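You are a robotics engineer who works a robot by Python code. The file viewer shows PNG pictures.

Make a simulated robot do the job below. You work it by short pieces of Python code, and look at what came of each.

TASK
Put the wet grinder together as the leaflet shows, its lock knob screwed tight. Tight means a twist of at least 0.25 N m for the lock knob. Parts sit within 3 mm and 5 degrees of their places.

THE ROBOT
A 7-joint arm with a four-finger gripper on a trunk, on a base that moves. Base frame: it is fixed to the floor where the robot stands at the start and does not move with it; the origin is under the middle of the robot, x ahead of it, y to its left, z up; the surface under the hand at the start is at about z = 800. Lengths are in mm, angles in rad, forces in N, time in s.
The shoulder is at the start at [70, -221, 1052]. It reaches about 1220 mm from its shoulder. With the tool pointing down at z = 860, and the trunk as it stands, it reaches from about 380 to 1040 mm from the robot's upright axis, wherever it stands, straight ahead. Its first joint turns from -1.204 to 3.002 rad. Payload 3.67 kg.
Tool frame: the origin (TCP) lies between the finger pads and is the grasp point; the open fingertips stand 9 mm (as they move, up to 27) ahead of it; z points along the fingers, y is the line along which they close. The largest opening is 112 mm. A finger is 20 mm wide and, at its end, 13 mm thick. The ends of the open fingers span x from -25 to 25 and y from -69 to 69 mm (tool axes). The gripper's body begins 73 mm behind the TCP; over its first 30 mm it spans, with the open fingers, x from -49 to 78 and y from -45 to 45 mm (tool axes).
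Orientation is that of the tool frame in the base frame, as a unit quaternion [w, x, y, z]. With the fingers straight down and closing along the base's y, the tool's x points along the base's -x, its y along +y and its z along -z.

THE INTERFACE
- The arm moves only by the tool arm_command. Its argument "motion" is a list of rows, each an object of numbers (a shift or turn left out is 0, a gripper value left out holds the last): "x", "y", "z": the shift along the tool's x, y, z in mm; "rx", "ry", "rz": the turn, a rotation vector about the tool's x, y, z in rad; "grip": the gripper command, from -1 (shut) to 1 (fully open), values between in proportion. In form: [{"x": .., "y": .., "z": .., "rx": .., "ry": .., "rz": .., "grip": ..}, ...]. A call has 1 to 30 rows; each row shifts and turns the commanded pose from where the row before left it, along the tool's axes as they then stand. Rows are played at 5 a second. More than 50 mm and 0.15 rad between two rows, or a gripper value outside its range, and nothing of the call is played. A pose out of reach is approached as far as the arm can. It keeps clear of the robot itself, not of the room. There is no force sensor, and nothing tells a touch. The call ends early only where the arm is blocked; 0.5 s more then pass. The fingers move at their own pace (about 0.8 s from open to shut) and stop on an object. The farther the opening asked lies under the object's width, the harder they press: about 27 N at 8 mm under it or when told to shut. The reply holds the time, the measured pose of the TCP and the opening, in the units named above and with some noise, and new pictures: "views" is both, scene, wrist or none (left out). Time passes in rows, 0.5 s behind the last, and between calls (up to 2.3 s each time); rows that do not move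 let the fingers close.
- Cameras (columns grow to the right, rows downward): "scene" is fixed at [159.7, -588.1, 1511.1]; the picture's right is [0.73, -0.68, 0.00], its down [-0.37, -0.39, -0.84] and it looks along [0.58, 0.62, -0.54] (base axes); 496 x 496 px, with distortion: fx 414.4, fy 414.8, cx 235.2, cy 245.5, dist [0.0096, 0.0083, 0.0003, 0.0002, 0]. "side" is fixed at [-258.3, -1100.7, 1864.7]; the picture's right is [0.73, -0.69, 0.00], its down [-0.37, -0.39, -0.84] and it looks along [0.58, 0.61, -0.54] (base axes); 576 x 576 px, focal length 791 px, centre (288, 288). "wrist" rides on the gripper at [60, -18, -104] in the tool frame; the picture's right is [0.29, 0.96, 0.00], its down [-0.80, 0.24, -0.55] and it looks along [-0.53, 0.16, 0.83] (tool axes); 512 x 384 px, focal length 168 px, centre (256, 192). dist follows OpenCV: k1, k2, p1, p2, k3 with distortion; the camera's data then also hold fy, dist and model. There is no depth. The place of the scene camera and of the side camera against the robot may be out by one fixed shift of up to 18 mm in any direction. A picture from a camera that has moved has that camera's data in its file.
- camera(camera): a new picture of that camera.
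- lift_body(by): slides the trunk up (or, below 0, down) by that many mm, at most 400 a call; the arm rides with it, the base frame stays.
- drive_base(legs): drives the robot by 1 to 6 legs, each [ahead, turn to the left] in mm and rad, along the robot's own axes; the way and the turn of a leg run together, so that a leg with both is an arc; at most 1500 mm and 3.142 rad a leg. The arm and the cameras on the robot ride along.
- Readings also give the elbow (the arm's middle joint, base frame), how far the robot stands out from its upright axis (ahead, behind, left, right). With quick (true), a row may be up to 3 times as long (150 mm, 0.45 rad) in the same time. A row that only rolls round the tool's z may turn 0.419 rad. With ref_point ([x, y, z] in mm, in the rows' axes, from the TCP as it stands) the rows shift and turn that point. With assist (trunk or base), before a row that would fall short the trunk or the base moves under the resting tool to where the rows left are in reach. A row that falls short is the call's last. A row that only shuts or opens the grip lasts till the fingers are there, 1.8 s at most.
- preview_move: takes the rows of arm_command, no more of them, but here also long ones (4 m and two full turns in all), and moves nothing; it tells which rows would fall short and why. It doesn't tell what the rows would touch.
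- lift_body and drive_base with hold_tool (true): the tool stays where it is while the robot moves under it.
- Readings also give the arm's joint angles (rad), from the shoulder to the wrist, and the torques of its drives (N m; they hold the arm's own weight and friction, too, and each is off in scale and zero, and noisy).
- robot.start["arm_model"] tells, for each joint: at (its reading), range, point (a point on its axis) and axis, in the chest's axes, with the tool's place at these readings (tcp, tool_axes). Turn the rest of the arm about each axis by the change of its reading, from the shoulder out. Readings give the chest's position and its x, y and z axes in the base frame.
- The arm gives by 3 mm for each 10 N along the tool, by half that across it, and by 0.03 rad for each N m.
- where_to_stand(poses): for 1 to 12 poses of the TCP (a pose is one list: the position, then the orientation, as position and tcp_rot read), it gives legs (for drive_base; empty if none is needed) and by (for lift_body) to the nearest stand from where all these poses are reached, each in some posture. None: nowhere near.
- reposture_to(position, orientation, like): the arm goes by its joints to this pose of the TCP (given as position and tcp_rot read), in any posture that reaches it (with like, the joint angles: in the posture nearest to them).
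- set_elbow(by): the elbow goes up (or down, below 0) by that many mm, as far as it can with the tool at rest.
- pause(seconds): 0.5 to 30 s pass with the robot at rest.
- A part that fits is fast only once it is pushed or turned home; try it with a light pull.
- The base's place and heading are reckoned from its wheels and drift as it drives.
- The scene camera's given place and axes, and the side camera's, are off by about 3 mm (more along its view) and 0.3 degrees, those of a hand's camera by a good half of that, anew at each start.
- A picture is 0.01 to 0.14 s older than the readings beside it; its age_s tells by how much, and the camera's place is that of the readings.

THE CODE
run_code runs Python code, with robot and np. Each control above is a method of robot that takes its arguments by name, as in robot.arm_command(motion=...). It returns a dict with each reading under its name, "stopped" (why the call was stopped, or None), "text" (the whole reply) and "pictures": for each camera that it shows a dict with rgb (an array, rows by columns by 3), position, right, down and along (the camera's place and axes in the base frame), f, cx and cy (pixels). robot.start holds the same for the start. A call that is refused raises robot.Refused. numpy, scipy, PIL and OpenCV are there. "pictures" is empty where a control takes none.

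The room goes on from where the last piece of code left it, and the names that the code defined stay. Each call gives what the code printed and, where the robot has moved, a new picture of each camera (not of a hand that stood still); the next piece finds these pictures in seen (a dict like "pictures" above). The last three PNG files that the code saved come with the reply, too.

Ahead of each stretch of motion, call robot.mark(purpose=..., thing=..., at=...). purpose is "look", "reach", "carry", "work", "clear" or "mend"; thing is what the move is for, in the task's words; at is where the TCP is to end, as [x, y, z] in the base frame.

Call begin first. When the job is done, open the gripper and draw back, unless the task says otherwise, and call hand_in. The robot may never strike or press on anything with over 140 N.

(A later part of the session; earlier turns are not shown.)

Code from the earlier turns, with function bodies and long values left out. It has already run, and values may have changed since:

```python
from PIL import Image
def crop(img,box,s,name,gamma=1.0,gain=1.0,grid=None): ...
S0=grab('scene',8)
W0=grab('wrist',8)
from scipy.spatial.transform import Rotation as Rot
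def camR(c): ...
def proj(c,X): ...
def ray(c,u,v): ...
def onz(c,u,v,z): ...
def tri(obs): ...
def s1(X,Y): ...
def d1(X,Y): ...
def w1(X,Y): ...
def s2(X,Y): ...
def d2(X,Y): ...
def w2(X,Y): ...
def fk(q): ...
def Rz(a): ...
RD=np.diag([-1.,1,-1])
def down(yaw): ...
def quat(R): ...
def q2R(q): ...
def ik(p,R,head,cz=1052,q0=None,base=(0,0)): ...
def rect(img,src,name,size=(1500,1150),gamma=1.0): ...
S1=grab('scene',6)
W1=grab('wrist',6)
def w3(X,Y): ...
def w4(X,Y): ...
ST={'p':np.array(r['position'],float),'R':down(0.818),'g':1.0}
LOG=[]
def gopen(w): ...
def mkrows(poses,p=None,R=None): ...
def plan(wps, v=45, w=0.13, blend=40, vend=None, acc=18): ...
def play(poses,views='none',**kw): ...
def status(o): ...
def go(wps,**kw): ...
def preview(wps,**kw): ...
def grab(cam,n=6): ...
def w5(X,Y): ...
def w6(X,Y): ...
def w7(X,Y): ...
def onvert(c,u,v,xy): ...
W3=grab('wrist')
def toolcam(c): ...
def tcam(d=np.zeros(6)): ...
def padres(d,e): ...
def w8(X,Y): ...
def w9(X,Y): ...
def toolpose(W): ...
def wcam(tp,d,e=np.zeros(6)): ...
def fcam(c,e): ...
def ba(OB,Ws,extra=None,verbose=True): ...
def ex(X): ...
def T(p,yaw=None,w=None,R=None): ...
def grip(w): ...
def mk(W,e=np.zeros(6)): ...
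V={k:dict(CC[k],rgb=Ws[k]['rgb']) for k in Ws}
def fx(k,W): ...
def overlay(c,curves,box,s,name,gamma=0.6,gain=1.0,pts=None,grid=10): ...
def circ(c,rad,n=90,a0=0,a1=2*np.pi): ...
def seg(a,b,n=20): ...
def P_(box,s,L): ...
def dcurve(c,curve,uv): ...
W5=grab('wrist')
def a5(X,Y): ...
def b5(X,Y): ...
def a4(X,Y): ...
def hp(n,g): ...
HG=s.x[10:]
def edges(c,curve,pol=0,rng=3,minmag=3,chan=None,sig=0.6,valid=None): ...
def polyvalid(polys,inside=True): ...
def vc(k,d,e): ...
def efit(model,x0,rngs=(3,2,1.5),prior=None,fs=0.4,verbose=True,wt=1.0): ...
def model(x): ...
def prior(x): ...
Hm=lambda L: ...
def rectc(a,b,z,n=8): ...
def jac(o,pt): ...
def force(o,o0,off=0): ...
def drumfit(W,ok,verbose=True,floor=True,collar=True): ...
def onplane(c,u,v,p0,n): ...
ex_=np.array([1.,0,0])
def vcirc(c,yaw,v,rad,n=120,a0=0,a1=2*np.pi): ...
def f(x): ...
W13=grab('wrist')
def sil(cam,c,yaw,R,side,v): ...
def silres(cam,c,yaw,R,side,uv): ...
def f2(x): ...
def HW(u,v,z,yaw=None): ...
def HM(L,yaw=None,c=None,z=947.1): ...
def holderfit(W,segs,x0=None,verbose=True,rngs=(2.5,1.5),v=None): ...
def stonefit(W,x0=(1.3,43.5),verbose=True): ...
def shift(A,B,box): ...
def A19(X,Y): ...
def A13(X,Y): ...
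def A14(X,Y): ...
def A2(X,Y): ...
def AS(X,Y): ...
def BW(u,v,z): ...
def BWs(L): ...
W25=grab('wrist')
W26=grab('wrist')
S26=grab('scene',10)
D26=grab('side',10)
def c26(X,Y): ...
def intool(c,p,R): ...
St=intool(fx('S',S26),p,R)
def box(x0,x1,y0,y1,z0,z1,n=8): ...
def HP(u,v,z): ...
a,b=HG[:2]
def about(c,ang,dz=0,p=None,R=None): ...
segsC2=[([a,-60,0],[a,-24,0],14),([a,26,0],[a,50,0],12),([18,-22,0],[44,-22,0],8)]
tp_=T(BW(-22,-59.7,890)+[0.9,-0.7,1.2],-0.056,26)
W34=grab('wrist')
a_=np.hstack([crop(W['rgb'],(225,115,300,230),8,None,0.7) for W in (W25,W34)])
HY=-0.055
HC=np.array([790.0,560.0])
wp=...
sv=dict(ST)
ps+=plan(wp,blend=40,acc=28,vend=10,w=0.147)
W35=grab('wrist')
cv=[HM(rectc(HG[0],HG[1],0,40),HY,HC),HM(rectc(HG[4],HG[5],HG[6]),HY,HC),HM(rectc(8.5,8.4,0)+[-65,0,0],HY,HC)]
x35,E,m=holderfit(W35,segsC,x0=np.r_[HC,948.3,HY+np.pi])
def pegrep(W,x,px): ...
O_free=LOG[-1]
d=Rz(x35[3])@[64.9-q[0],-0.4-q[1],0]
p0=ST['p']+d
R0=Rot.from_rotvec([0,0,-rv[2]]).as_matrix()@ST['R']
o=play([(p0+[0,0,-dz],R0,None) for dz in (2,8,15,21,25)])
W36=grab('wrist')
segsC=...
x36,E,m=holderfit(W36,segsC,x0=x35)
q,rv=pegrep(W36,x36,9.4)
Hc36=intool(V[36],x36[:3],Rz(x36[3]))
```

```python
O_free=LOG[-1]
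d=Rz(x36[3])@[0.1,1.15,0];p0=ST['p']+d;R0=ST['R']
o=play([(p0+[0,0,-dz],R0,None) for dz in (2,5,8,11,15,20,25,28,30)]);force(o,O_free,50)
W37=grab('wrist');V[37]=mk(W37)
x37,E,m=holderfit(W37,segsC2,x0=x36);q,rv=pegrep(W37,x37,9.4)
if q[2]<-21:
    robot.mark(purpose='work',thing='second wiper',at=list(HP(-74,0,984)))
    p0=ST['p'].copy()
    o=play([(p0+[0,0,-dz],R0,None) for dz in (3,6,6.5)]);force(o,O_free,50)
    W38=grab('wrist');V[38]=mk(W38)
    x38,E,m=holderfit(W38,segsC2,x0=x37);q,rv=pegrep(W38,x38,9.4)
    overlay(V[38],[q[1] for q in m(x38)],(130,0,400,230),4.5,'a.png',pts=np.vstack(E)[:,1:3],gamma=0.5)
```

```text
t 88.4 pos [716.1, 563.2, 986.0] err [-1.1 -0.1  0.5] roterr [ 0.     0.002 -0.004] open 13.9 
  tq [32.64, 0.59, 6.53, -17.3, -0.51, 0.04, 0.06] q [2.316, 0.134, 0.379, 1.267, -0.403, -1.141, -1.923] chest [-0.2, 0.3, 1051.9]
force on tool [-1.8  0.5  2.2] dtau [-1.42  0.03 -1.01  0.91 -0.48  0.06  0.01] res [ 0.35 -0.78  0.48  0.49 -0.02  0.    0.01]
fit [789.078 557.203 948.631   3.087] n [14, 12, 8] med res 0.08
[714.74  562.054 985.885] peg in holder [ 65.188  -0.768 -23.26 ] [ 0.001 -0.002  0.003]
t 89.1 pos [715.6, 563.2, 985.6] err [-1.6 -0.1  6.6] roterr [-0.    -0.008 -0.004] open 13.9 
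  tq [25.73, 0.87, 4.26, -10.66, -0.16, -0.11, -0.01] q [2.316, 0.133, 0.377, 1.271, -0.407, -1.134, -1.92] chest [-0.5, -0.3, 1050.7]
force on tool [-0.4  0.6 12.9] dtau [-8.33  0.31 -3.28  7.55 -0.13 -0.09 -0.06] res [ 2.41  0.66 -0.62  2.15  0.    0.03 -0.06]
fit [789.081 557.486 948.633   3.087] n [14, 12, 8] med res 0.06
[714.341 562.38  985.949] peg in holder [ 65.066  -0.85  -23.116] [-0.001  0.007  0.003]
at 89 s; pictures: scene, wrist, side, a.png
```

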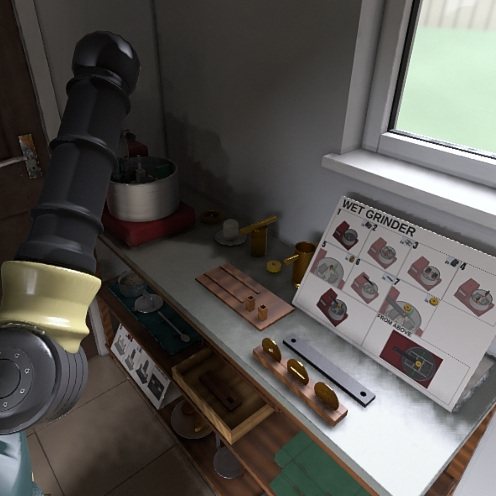

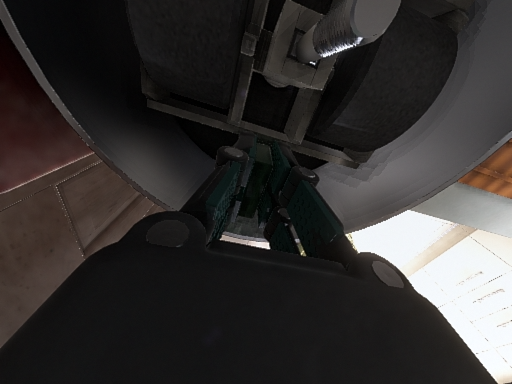

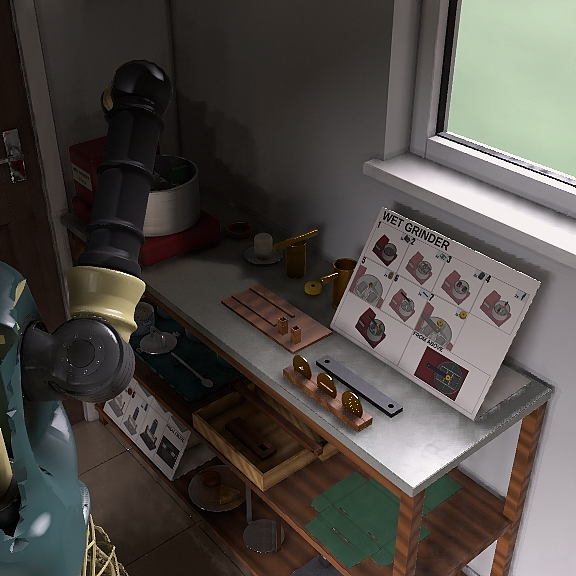

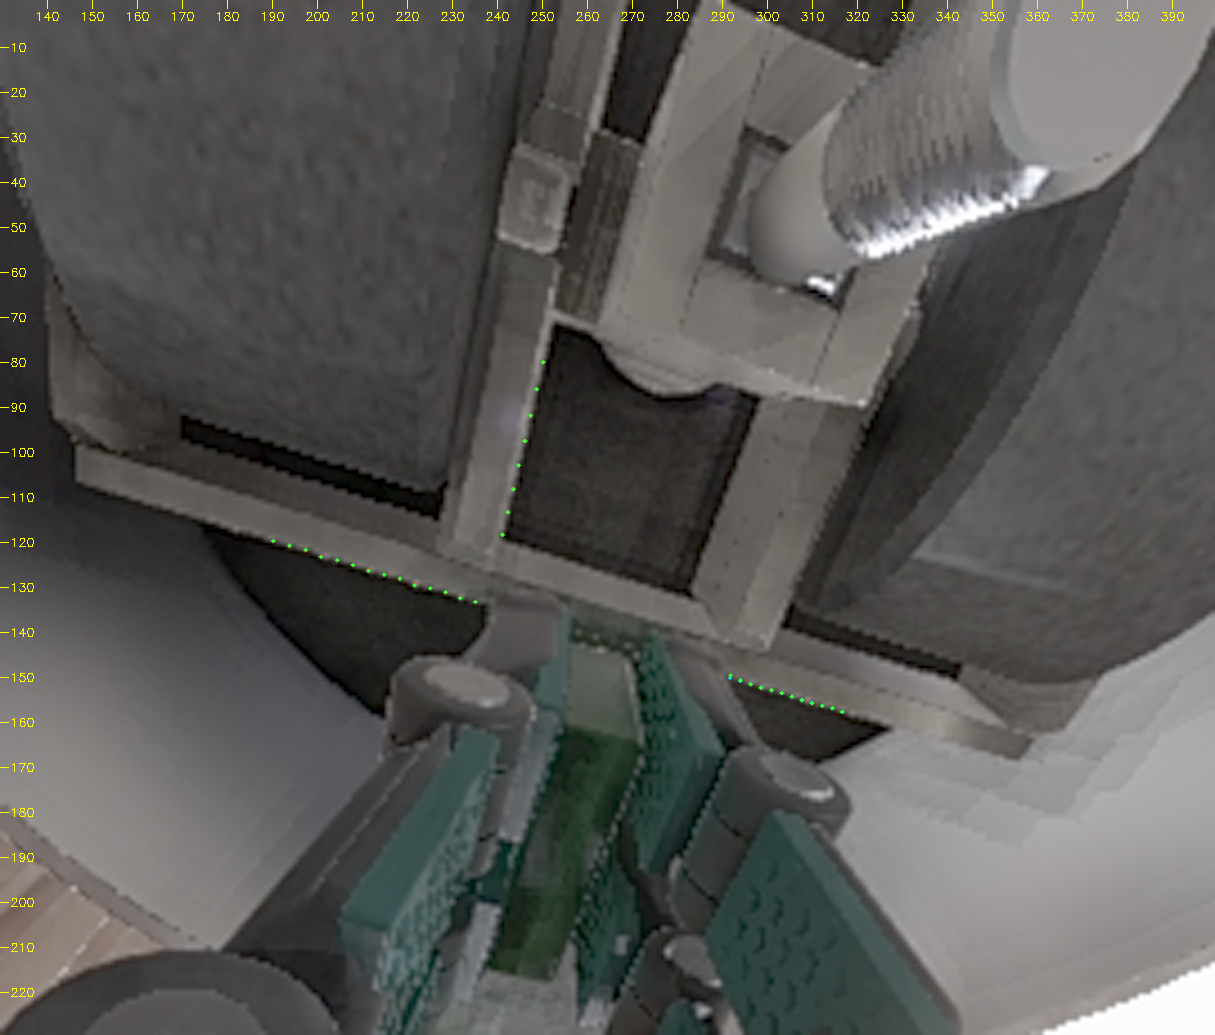

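```python
crop(W26['rgb'],(190,190,300,260),10,'a.png',0.6,grid=10)
crop(W5['rgb'],(0,60,150,200),8,'b.png',0.6,grid=10)
crop(S26['rgb'],(230,130,400,300),7,'c.png',0.7,grid=10)
```

```text
at 89 s; pictures: a.png, b.png, c.png
```

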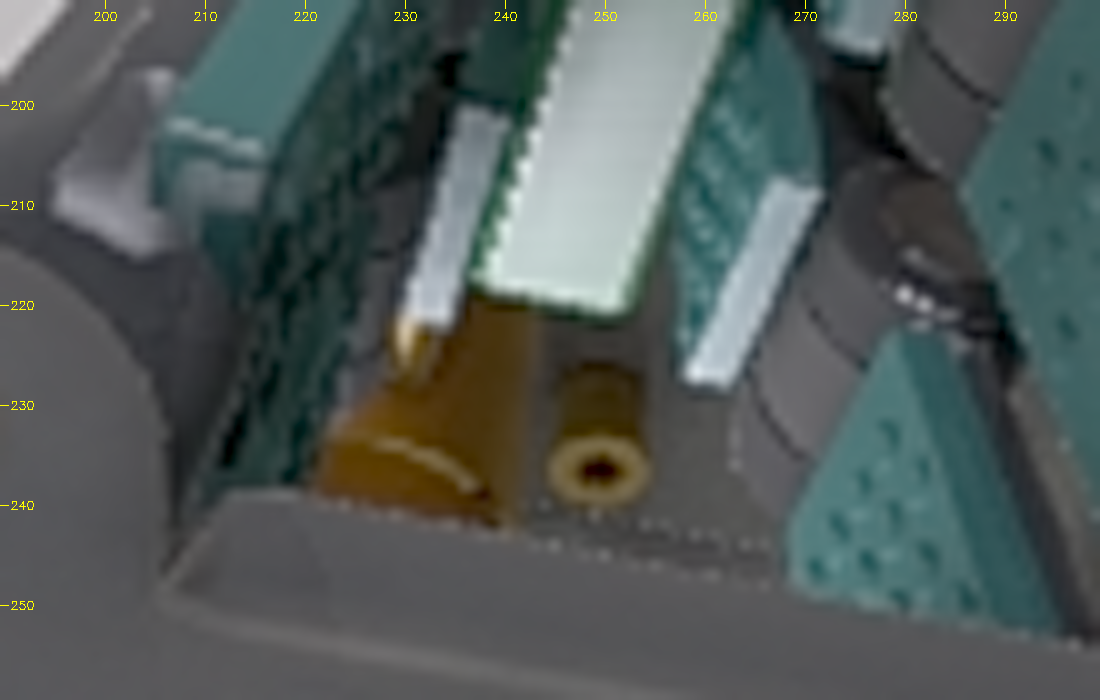

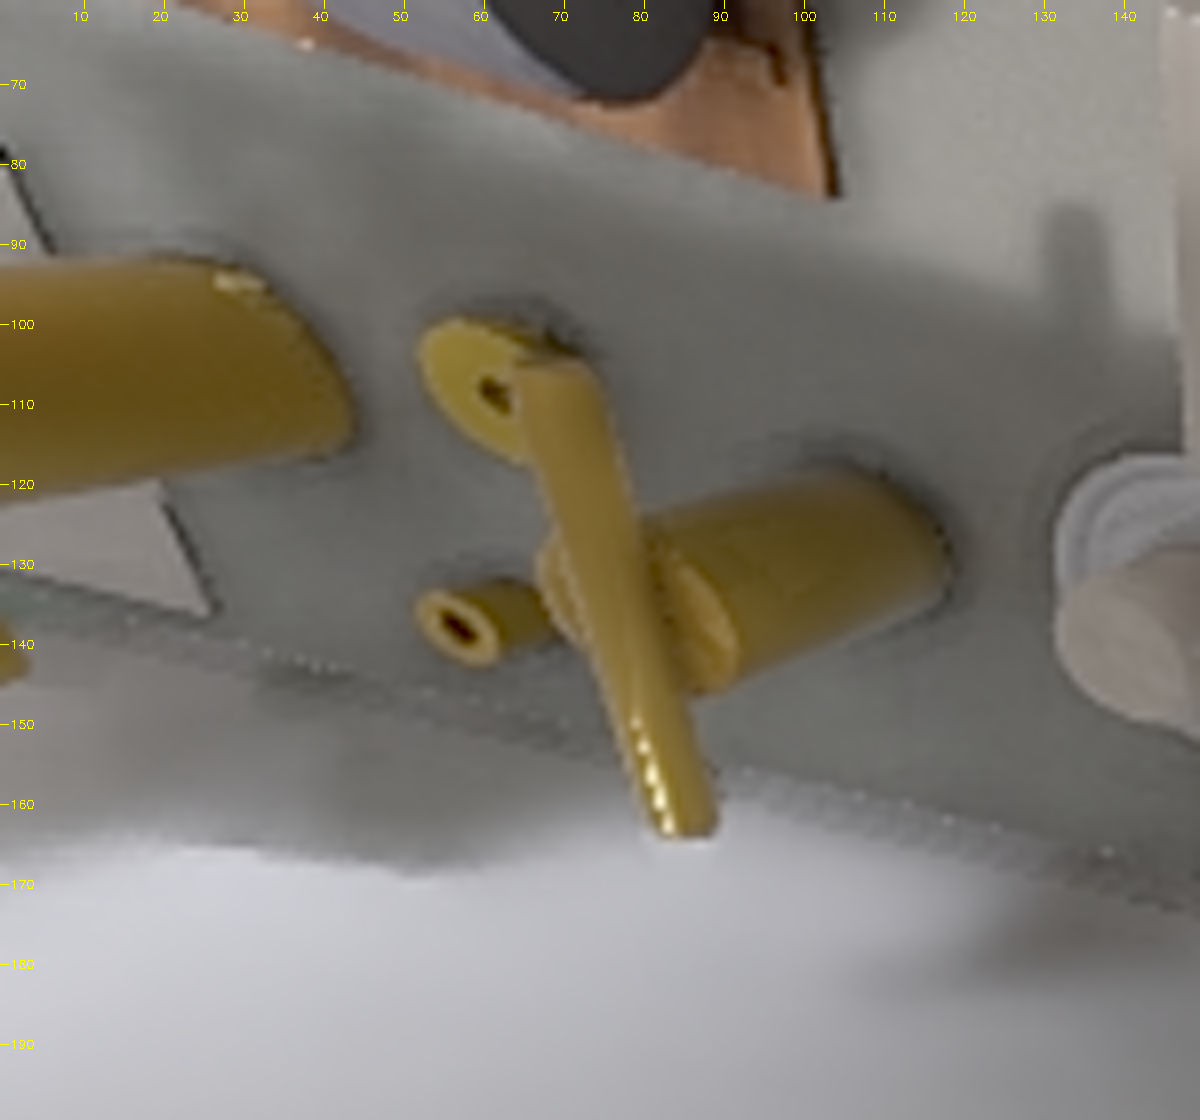

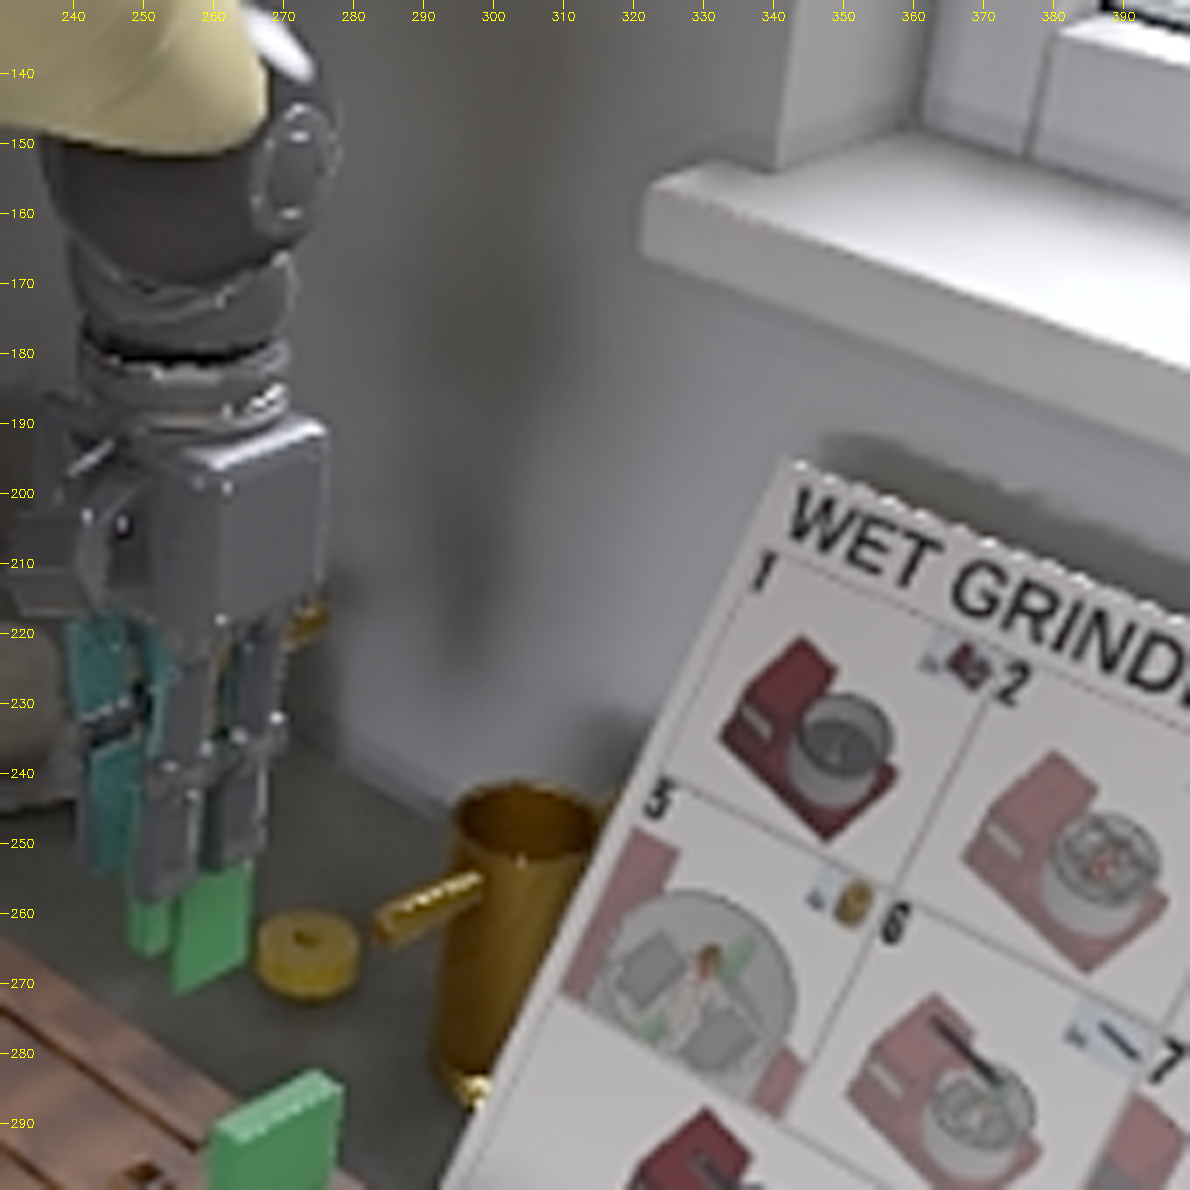

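```python
crop(W1['rgb'],(0,0,200,140),6,'a.png',0.6,grid=10)
crop(W13['rgb'],(60,150,300,270),5,'b.png',0.6,grid=10)
crop(D26['rgb'],(260,140,440,320),6.5,'c.png',0.7,grid=10)
```

```text
at 89 s; pictures: a.png, b.png, c.png
```

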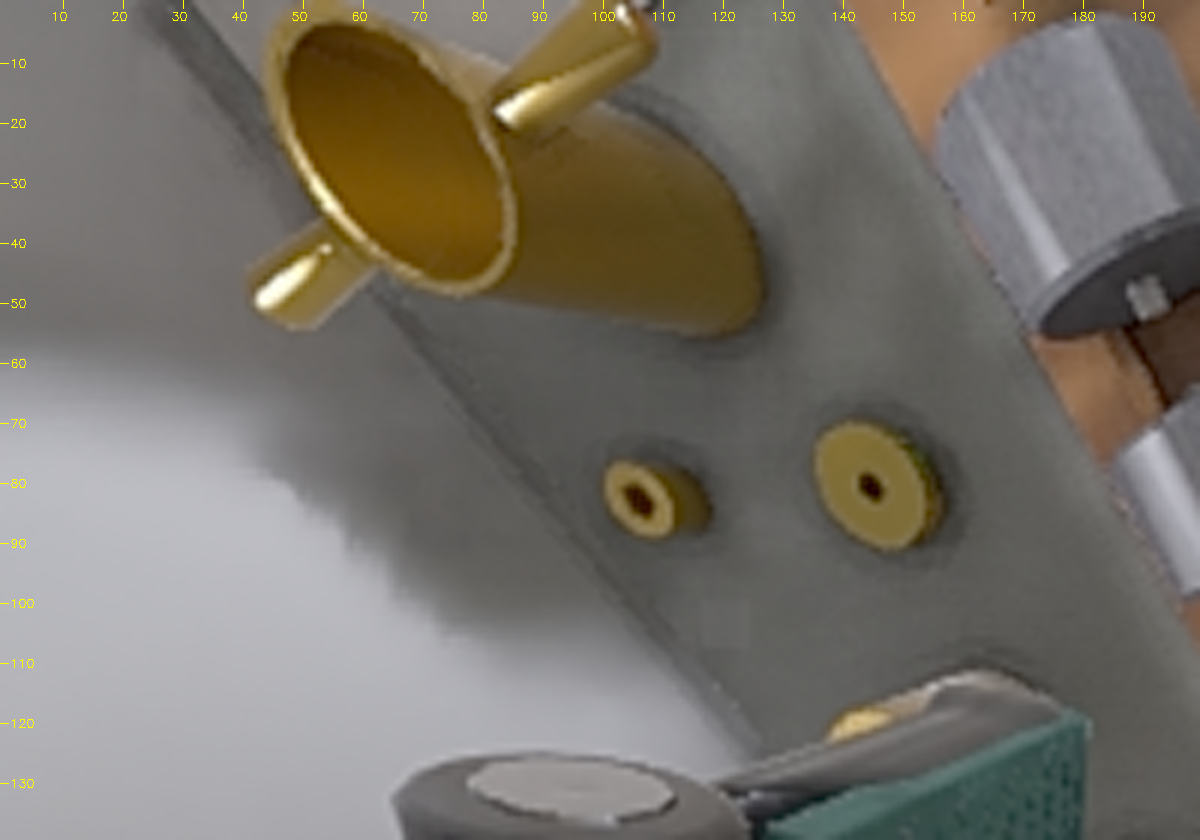

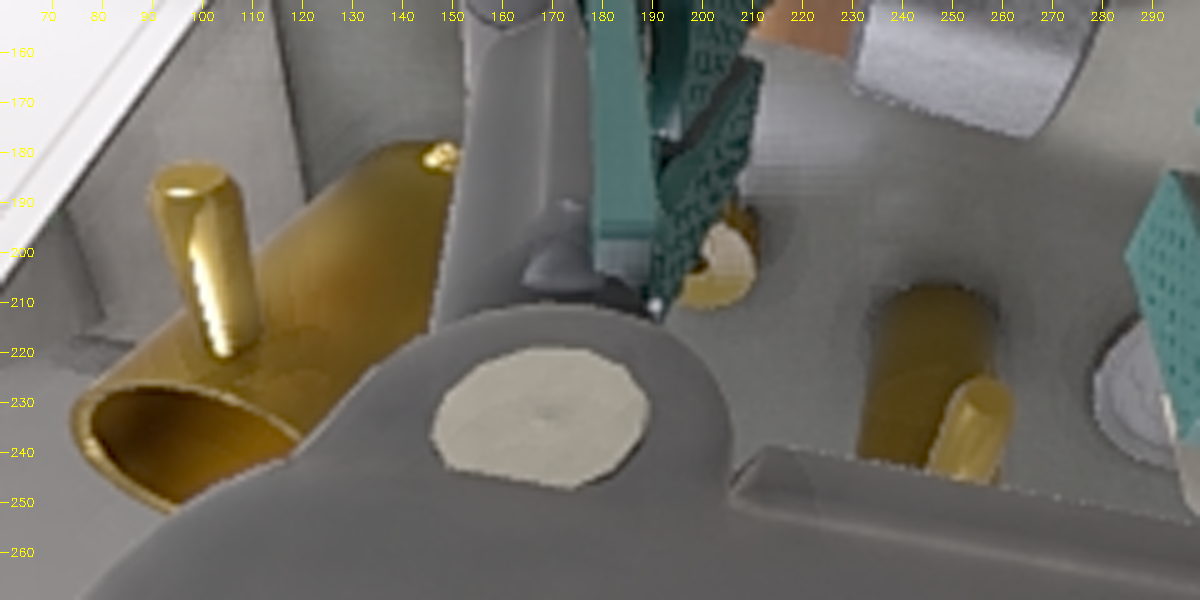

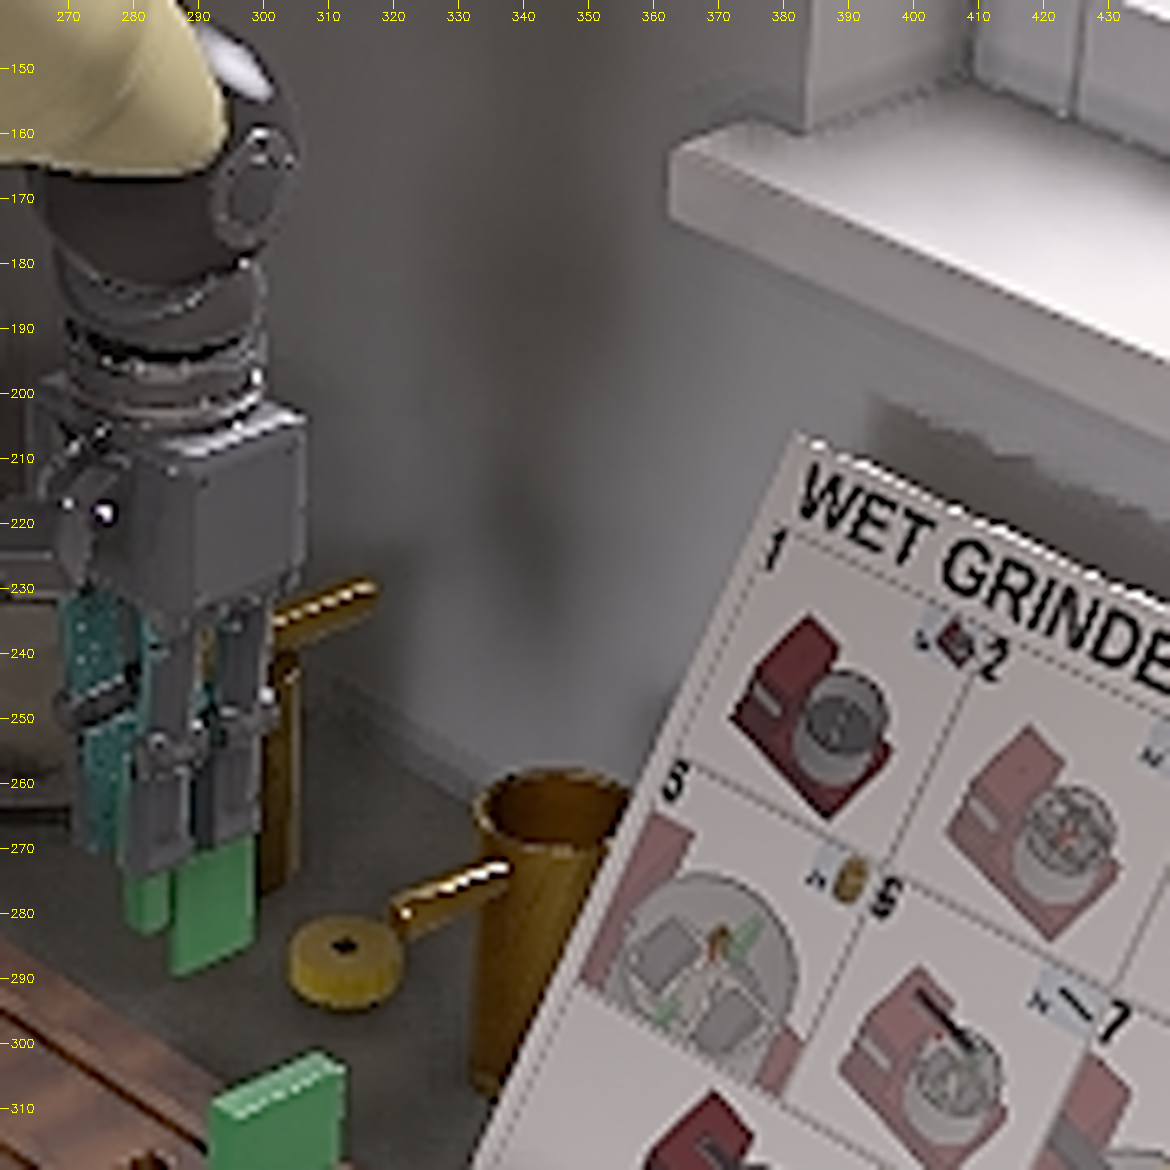

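```python
def B1(X,Y): return (V[1],X/6,Y/6)
def B5(X,Y): return (V[5],X/8,60+Y/8)
def B26(X,Y): return (V[26],190+X/10,190+Y/10)
def B13(X,Y): return (V[13],60+X/5,150+Y/5)
def BS(X,Y): return (V['S'],230+X/7,130+Y/7)
def BD(X,Y): return (V['D'],260+X/6.5,140+Y/6.5)
oo={
'sleeve':[B1(640,499),B5(458,627),B26(600,470),A2(876,912)],
'knob':[B1(871,486),B5(495,393),A2(929,759),(V[19],789/3.2,20+623/3.2),(V[4],*P_((0,70),6,[(471,1039)])[0])],
'cyl top':[B1(393,152),A2(519,886),BS(525,822),BD(550,808)],
'cyl handle near':[B1(635,25),A2(478,675),B13(192,178),BS(382,930),BD(400,915)],
'cyl handle far':[B1(275,300),A2(620,1018)],
'plunger near':[B5(552,370),B13(985,392),(V['S'],*s1(253,188)),(V['D'],*d1(295,192))],
'plunger far':[B5(688,828),(V['S'],*s1(430,113)),(V['D'],*d1(510,105))],
'sill corner top':[BS(645,185),BD(672,153)],
'sill corner bot':[BS(641,250),BD(670,213)],
'sill wall':[BS(705,162),BD(745,120)],
'window corner':[BS(778,172),BD(805,133)],
'leaflet top':[BS(785,457),BD(798,432)],
}
for k,o_ in oo.items():
    X,e=tri(o_);print(k,X.round(1),np.abs(e).max())
for z in (798,):
    print('table back edge',[onz(*B5(*p),z).round(0) for p in[(270,660),(730,770),(1150,900)]],[onz(*B1(*p),z).round(0) for p in[(400,320),(600,580)]],onz(*B26(600,505),z))
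    print('wall foot',onz(*B5(730,795),z),onz(*B1(385,325),z))
for xw in(1040,1050,1060):
    print(xw,onplane(*BS(705,162),[xw,0,0],ex_),onplane(*BS(778,172),[xw,0,0],ex_),onplane(*BD(805,133),[xw,0,0],ex_))
crop(S26['rgb'],(380,280,496,496),4,'a.png',0.8,grid=10)
crop(W3['rgb'],(0,160,200,300),5,'b.png',0.6,grid=10)
```

```text
sleeve [989.8  34.7 825.6] 0.48
knob [906.9  71.1 818.9] 0.75
cyl top [918.4 -23.4 914.4] 0.78
cyl handle near [844.  -19.2 897.7] 0.76
cyl handle far [997.6 -29.1 897.3] 0.1
plunger near [866.4 167.4 898.5] 0.9
plunger far [1006.4  158.8  898.6] 0.5
sill corner top [ 999.3    9.1 1135.7] 0.42
sill corner bot [1001.4    9.7 1111.1] 0.05
sill wall [1049.1   18.4 1130.2] 0.19
window corner [1035.2  -21.6 1141. ] 0.13
leaflet top [ 968.6  -82.4 1069.8] 0.14
table back edge [array([1033.,  -68.,  798.]), array([1042.,   87.,  798.]), array([1065.,  240.,  798.])] [array([1040.,  -56.,  798.]), array([1051.,   38.,  798.])] [1036.076   43.731  798.   ]
wall foot [1053.705   83.522  798.   ] [1046.831  -57.847  798.   ]
1040 [1040.      12.638 1134.372] [1040.     -18.845 1138.76 ] [1040.     -17.503 1138.651]
1050 [1050.      19.266 1130.189] [1050.     -12.57  1134.626] [1050.      -9.263 1133.131]
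1060 [1060.      25.895 1126.005] [1060.      -6.295 1130.491] [1060.      -1.024 1127.611]
at 89 s; pictures: a.png, b.png
```

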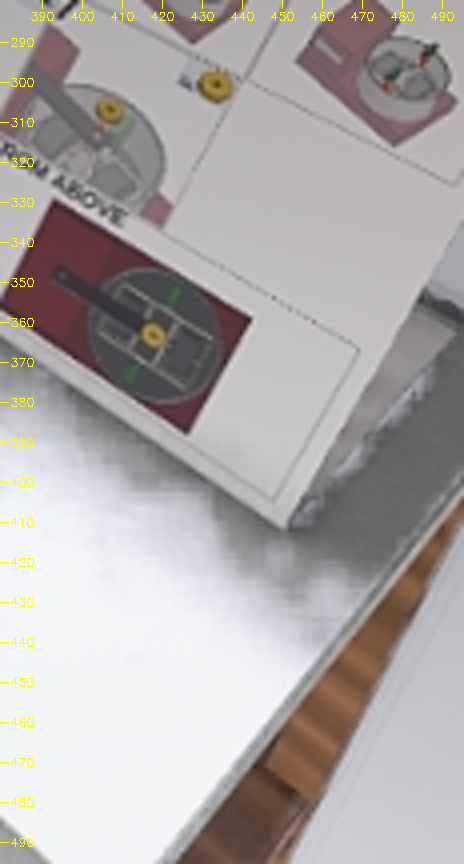

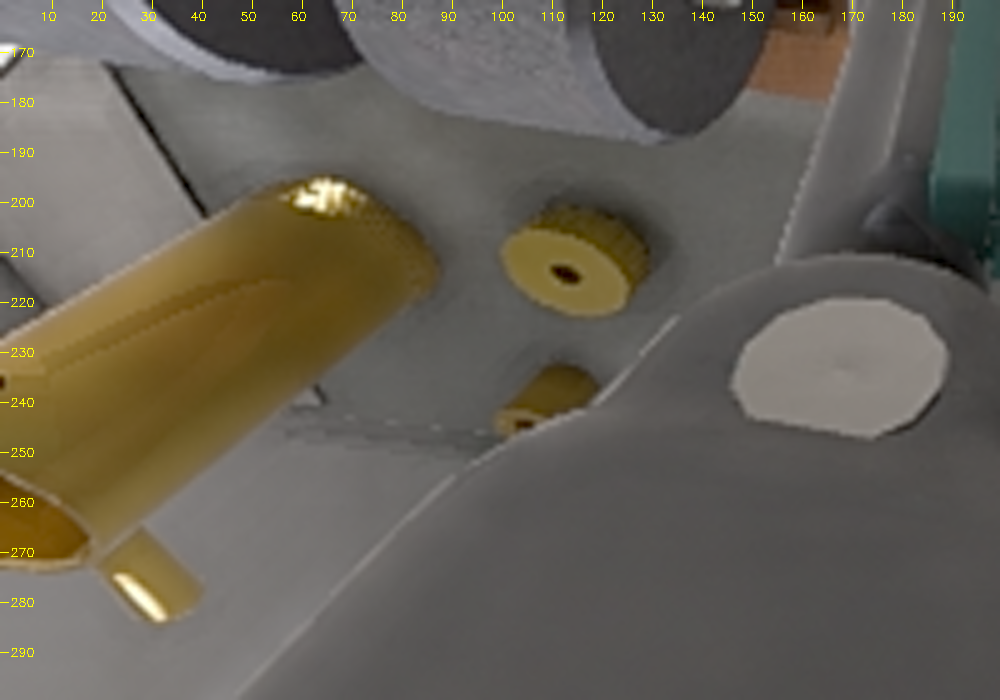

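```python
def boxpts(x0,x1,y0,y1,z0,z1,h=8):
    g=[np.linspace(a_,b_,max(2,int((b_-a_)/h)+1)) for a_,b_ in((x0,x1),(y0,y1),(z0,z1))]
    G=np.stack(np.meshgrid(*g,indexing='ij'),-1);m=np.ones(G.shape[:3],bool);m[1:-1,1:-1,1:-1]=False;return G[m]
def handpts(w):
    t=np.linspace(0,2*np.pi,24)
    o=[boxpts(-49,49,-45,45,-160,-73),boxpts(49,80,-36,2,-128,-78)]
    for s_ in(1,-1):
        f_=[boxpts(-25,25,w/2,w/2+14,0,27,6),boxpts(-27,27,w/2,w/2+22,-32,0,6),boxpts(-27,27,15,max(w/2+22,40),-73,-32,8)]
        o+=[q*[1,s_,1] for q in f_]
    o+=[np.stack([43*np.cos(t),43*np.sin(t),0*t+z],1) for z in(-170,-185,-200)]
    o+=[np.stack([52*np.cos(t)*np.cos(e),52*np.sin(t)*np.cos(e),0*t-222+52*np.sin(e)],1) for e in np.linspace(-1.4,1.4,9)]
    return np.vstack(o)
def dcyl(Q,c,r_,z0,z1):
    dr=np.linalg.norm(Q[:,:2]-c,axis=1)-r_;dz=np.maximum(z0-Q[:,2],Q[:,2]-z1)
    return (np.minimum(np.maximum(dr,dz),0)+np.hypot(np.maximum(dr,0),np.maximum(dz,0))).min()
def dseg(Q,A,B,r_):
    A=np.array(A);B=np.array(B);t=np.clip((Q-A)@(B-A)/((B-A)@(B-A)),0,1);return np.linalg.norm(Q-A-t[:,None]*(B-A),axis=1).min()-r_
def dbox(Q,l,h):
    d=np.maximum(np.array(l)-Q,Q-np.array(h));return (np.linalg.norm(np.maximum(d,0),axis=1)+np.minimum(d.max(1),0)).min()
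def clear(p,R,w):
    Q=handpts(w)@R.T+p
    return dict(wall=(1042+0.05*(Q[:,1]-35)-Q[:,0]).min(),sill=dbox(Q,[997,-900,1107],[1100,16,1138]),cyl=dcyl(Q,[918.4,-23.4],32,790,916),h1=dseg(Q,[844,-19,898],[998,-29,898],9),pl=dcyl(Q,[936,163],27,790,892),h2=dseg(Q,[866,167,898.5],[1006,159,898.5],9),leaf=dseg(Q,[826,-67,800],[969,-78,1070],4),knob=dcyl(Q,[907,71],24,790,820),table=Q[:,2].min()-799)
def lean(yaw,t): return Rz(yaw)@Rot.from_rotvec([0,-t,0]).as_matrix()@RD
SL=np.array([990,34.5,825.6])
res=[]
for off in(0,15,-15):
  for t in np.radians([10,13,16,20,25]):
    best=None
    for yaw in np.arange(-1.6,0.3,0.1):
        R=lean(yaw,t);ztip=802+(25-off)*np.sin(t)
        p=np.r_[SL[:2],ztip]-R@[off+ (825.6-ztip)/2*np.sin(t),0,27]
        c=clear(p,R,38);m_=min(v for k,v in c.items() if k!='table')
        if best is None or m_>best[0]: best=(m_,yaw,ztip,c)
    print(off,round(np.degrees(t)),np.round(best[:3],1),{k:round(v) for k,v in best[3].items()})
print(lean(0,0.3)@[0,0,1],lean(0,0.3)@[1,0,0])
```

```text
0 10 [  4.3  -0.4 806.3] {'wall': 6, 'sill': 28, 'cyl': 4, 'h1': 10, 'pl': 37, 'h2': 52, 'leaf': 73, 'knob': 40, 'table': 3}
0 13 [  7.8  -0.5 807.6] {'wall': 8, 'sill': 39, 'cyl': 8, 'h1': 12, 'pl': 32, 'h2': 46, 'leaf': 73, 'knob': 38, 'table': 3}
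0 16 [  9.9  -0.6 808.9] {'wall': 10, 'sill': 50, 'cyl': 11, 'h1': 16, 'pl': 27, 'h2': 39, 'leaf': 75, 'knob': 35, 'table': 4}
0 20 [ 11.3  -0.7 810.6] {'wall': 11, 'sill': 67, 'cyl': 13, 'h1': 20, 'pl': 21, 'h2': 31, 'leaf': 81, 'knob': 32, 'table': 4}
0 25 [ 11.9  -0.7 812.6] {'wall': 12, 'sill': 87, 'cyl': 13, 'h1': 24, 'pl': 13, 'h2': 24, 'leaf': 86, 'knob': 30, 'table': 4}
15 10 [ -1.1  -1.5 803.7] {'wall': 2, 'sill': 20, 'cyl': -1, 'h1': 9, 'pl': 26, 'h2': 35, 'leaf': 70, 'knob': 25, 'table': 3}
15 13 [  0.7  -1.5 804.2] {'wall': 2, 'sill': 31, 'cyl': 1, 'h1': 15, 'pl': 21, 'h2': 30, 'leaf': 76, 'knob': 25, 'table': 4}
15 16 [  2.8  -1.5 804.8] {'wall': 3, 'sill': 40, 'cyl': 4, 'h1': 20, 'pl': 16, 'h2': 24, 'leaf': 81, 'knob': 24, 'table': 4}
15 20 [  3.7  -1.5 805.4] {'wall': 4, 'sill': 55, 'cyl': 8, 'h1': 28, 'pl': 9, 'h2': 16, 'leaf': 86, 'knob': 24, 'table': 4}
15 25 [  3.1  -1.3 806.2] {'wall': 3, 'sill': 76, 'cyl': 12, 'h1': 29, 'pl': 5, 'h2': 9, 'leaf': 89, 'knob': 26, 'table': 5}
-15 10 [ 11.3  -0.6 808.9] {'wall': 13, 'sill': 41, 'cyl': 11, 'h1': 13, 'pl': 22, 'h2': 37, 'leaf': 74, 'knob': 22, 'table': 3}
-15 13 [ 13.5  -0.7 811. ] {'wall': 15, 'sill': 52, 'cyl': 13, 'h1': 18, 'pl': 18, 'h2': 29, 'leaf': 79, 'knob': 19, 'table': 3}
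-15 16 [ 14.7  -0.8 813. ] {'wall': 16, 'sill': 64, 'cyl': 15, 'h1': 24, 'pl': 16, 'h2': 22, 'leaf': 85, 'knob': 16, 'table': 3}
-15 20 [ 11.3  -0.6 815.7] {'wall': 25, 'sill': 79, 'cyl': 11, 'h1': 25, 'pl': 11, 'h2': 27, 'leaf': 83, 'knob': 19, 'table': 4}
-15 25 [  8.2  -0.5 818.9] {'wall': 28, 'sill': 98, 'cyl': 8, 'h1': 25, 'pl': 15, 'h2': 29, 'leaf': 83, 'knob': 21, 'table': 4}
[ 0.296  0.    -0.955] [-0.955  0.    -0.296]
at 89 s; pictures: none, as the robot has not moved
```

```python
cv=[box(-28,28,-45,45,-158,-73,14),box(-49,49,-45,45,-158,-73,14),box(49,80,-36,2,-128,-78,8)]
a1=overlay(St,cv,(220,120,300,280),7,None,gamma=0.7)
p,R=toolpose(W1);a2=overlay(intool(fx('S',S1),p,R),cv,(120,0,200,160),7,None,gamma=0.5)
Image.fromarray(np.hstack([a1,a2])).save('a.png')
p,R=toolpose(W0);overlay(intool(fx('S',S0),p,R),cv,(320,10,470,270),4.5,'b.png',gamma=0.7)
```

```text
at 89 s; pictures: a.png, b.png
```

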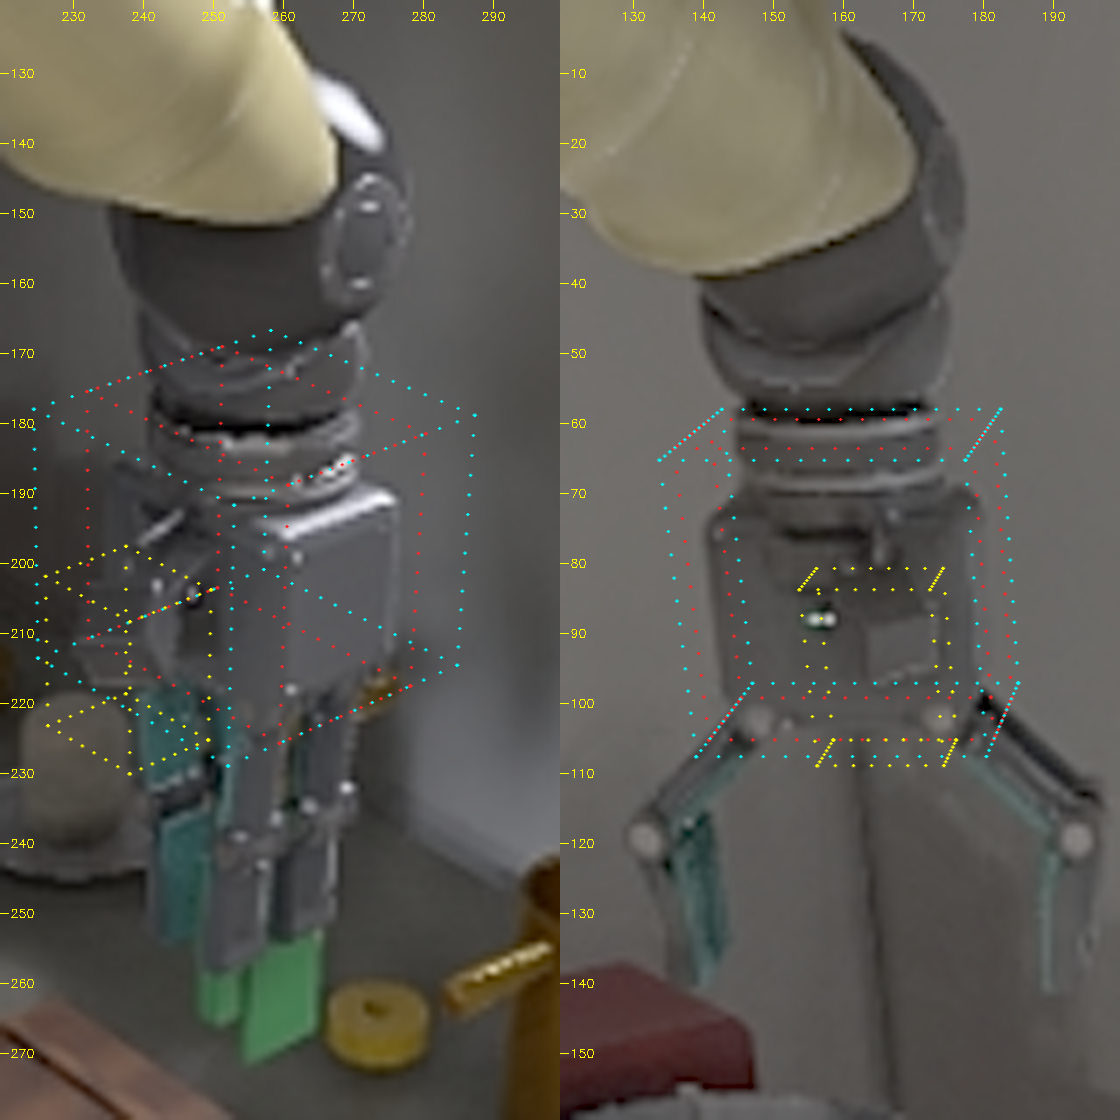

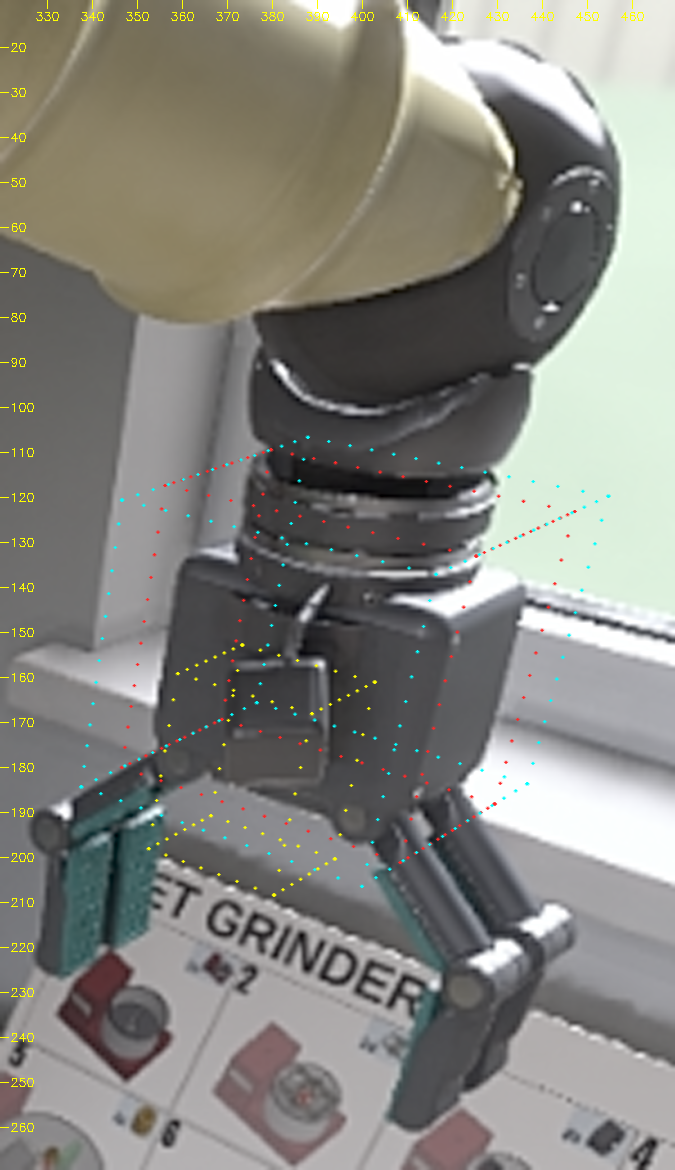

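```python
TL=np.radians(14);YS=-0.55;RS=lean(YS,TL)
def sleeve_grasp(SL,ztip=808):
    return np.r_[SL[:2],ztip]-RS@[(SL[2]-ztip)/2*np.sin(TL),0,26.3]
PG=sleeve_grasp(SL);print(PG,{k:round(v) for k,v in clear(PG,RS,38).items()})
R0=ST['R'];p0=ST['p']+[0,0,6.5]
ps=[(p0+[0,0,dz],R0,None) for dz in(8,28,58)]
wp=[(np.r_[p0[:2]+[0,-15],1085],down(2.85),gopen(26)),((760,380,1085),down(1.7),gopen(32)),((860,170,1050),lean(0.45,TL*0.7),gopen(38)),(PG-RS@[0,0,150],lean(-0.3,TL),gopen(38)),(PG-RS@[0,0,85],RS,gopen(38))]
sv=dict(ST);ST['p']=ps[-1][0];ST['g']=gopen(24);ps+=plan(wp,blend=40,acc=40,vend=20,w=0.148);ST.update(sv)
print(len(ps),max(np.linalg.norm([r_['rx'],r_['ry'],r_['rz']]) for r_ in mkrows(ps)))
for q in ps[-12:]: print(q[0].round(0),round(min(clear(q[0],q[1],38).values())),end=' ')
print(robot.preview_move(motion=mkrows(ps[:30]))['text'])
```

```text
[986.337  36.746 834.034] {'wall': 8, 'sill': 42, 'cyl': 10, 'h1': 13, 'pl': 30, 'h2': 43, 'leaf': 73, 'knob': 37, 'table': 3}
29 0.1443679718841827
[ 820.  254. 1064.] 140 [ 831.  230. 1060.] 128 [ 843.  206. 1056.] 120 [ 855.  182. 1052.] 116 [ 870.  159. 1043.] 106 [ 888.  137. 1030.] 91 [ 906.  115. 1016.] 79 [ 924.   93. 1003.] 57 [942.  71. 989.] 41 [957.  56. 967.] 30 [965.  50. 933.] 19 [969.  47. 917.] 14 every row is in reach
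at 89 s; pictures: scene, wrist, side
```

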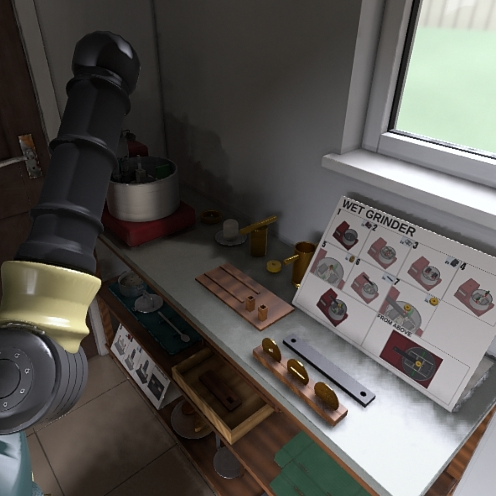

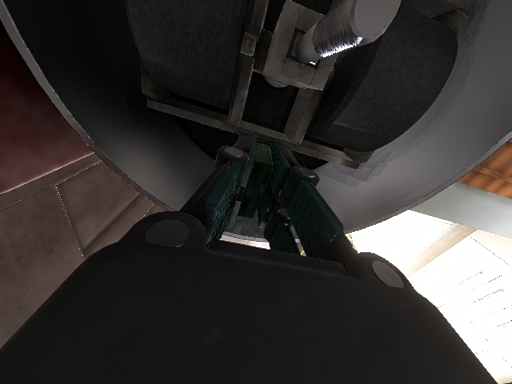

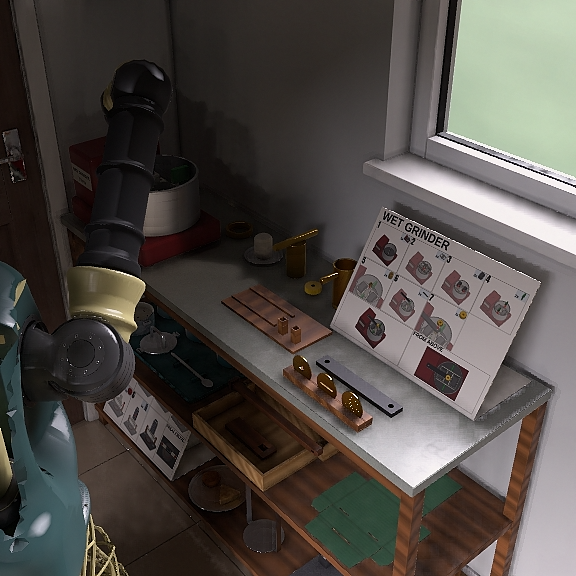

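```python
robot.mark(purpose='clear',thing='second wiper',at=[716,563,1045])
o=play([(p0,R0,None),(p0,R0,gopen(24))])
W39=grab('wrist',3)
robot.mark(purpose='reach',thing='brass sleeve',at=list(PG))
o=play(ps)
W40=grab('wrist');V[40]=mk(W40);S40=grab('scene');D40=grab('side')
overlay(V[40],[circ(SL,12,30),circ(SL,5.5,16),circ(np.r_[SL[:2],799],12,30)],(200,90,310,200),9,'a.png',gamma=0.6)
crop(S40['rgb'],(100,140,190,230),10,'b.png',0.5)
```

```text
t 90.0 pos [717.4, 563.8, 984.0] err [ 0.2  0.5 -1.5] roterr [-0.    -0.002 -0.006] open 24.3 
  tq [33.85, -0.15, 7.7, -17.58, 0.0, -0.03, 0.01] q [2.316, 0.134, 0.377, 1.269, -0.405, -1.136, -1.922] chest [0.7, -0.5, 1051.7]
t 96.3 pos [968.8, 47.8, 914.1] err [-0.   0.3 -2.4] roterr [-0.004  0.004  0.005] open 37.2 
  tq [28.12, -13.43, -10.92, -14.87, -0.1, 0.16, 0.0] q [2.349, 0.089, -0.756, 1.634, 0.454, -0.698, 0.449] chest [0.7, -0.8, 1051.7]
at 96 s; pictures: scene, wrist, side, a.png, b.png
```

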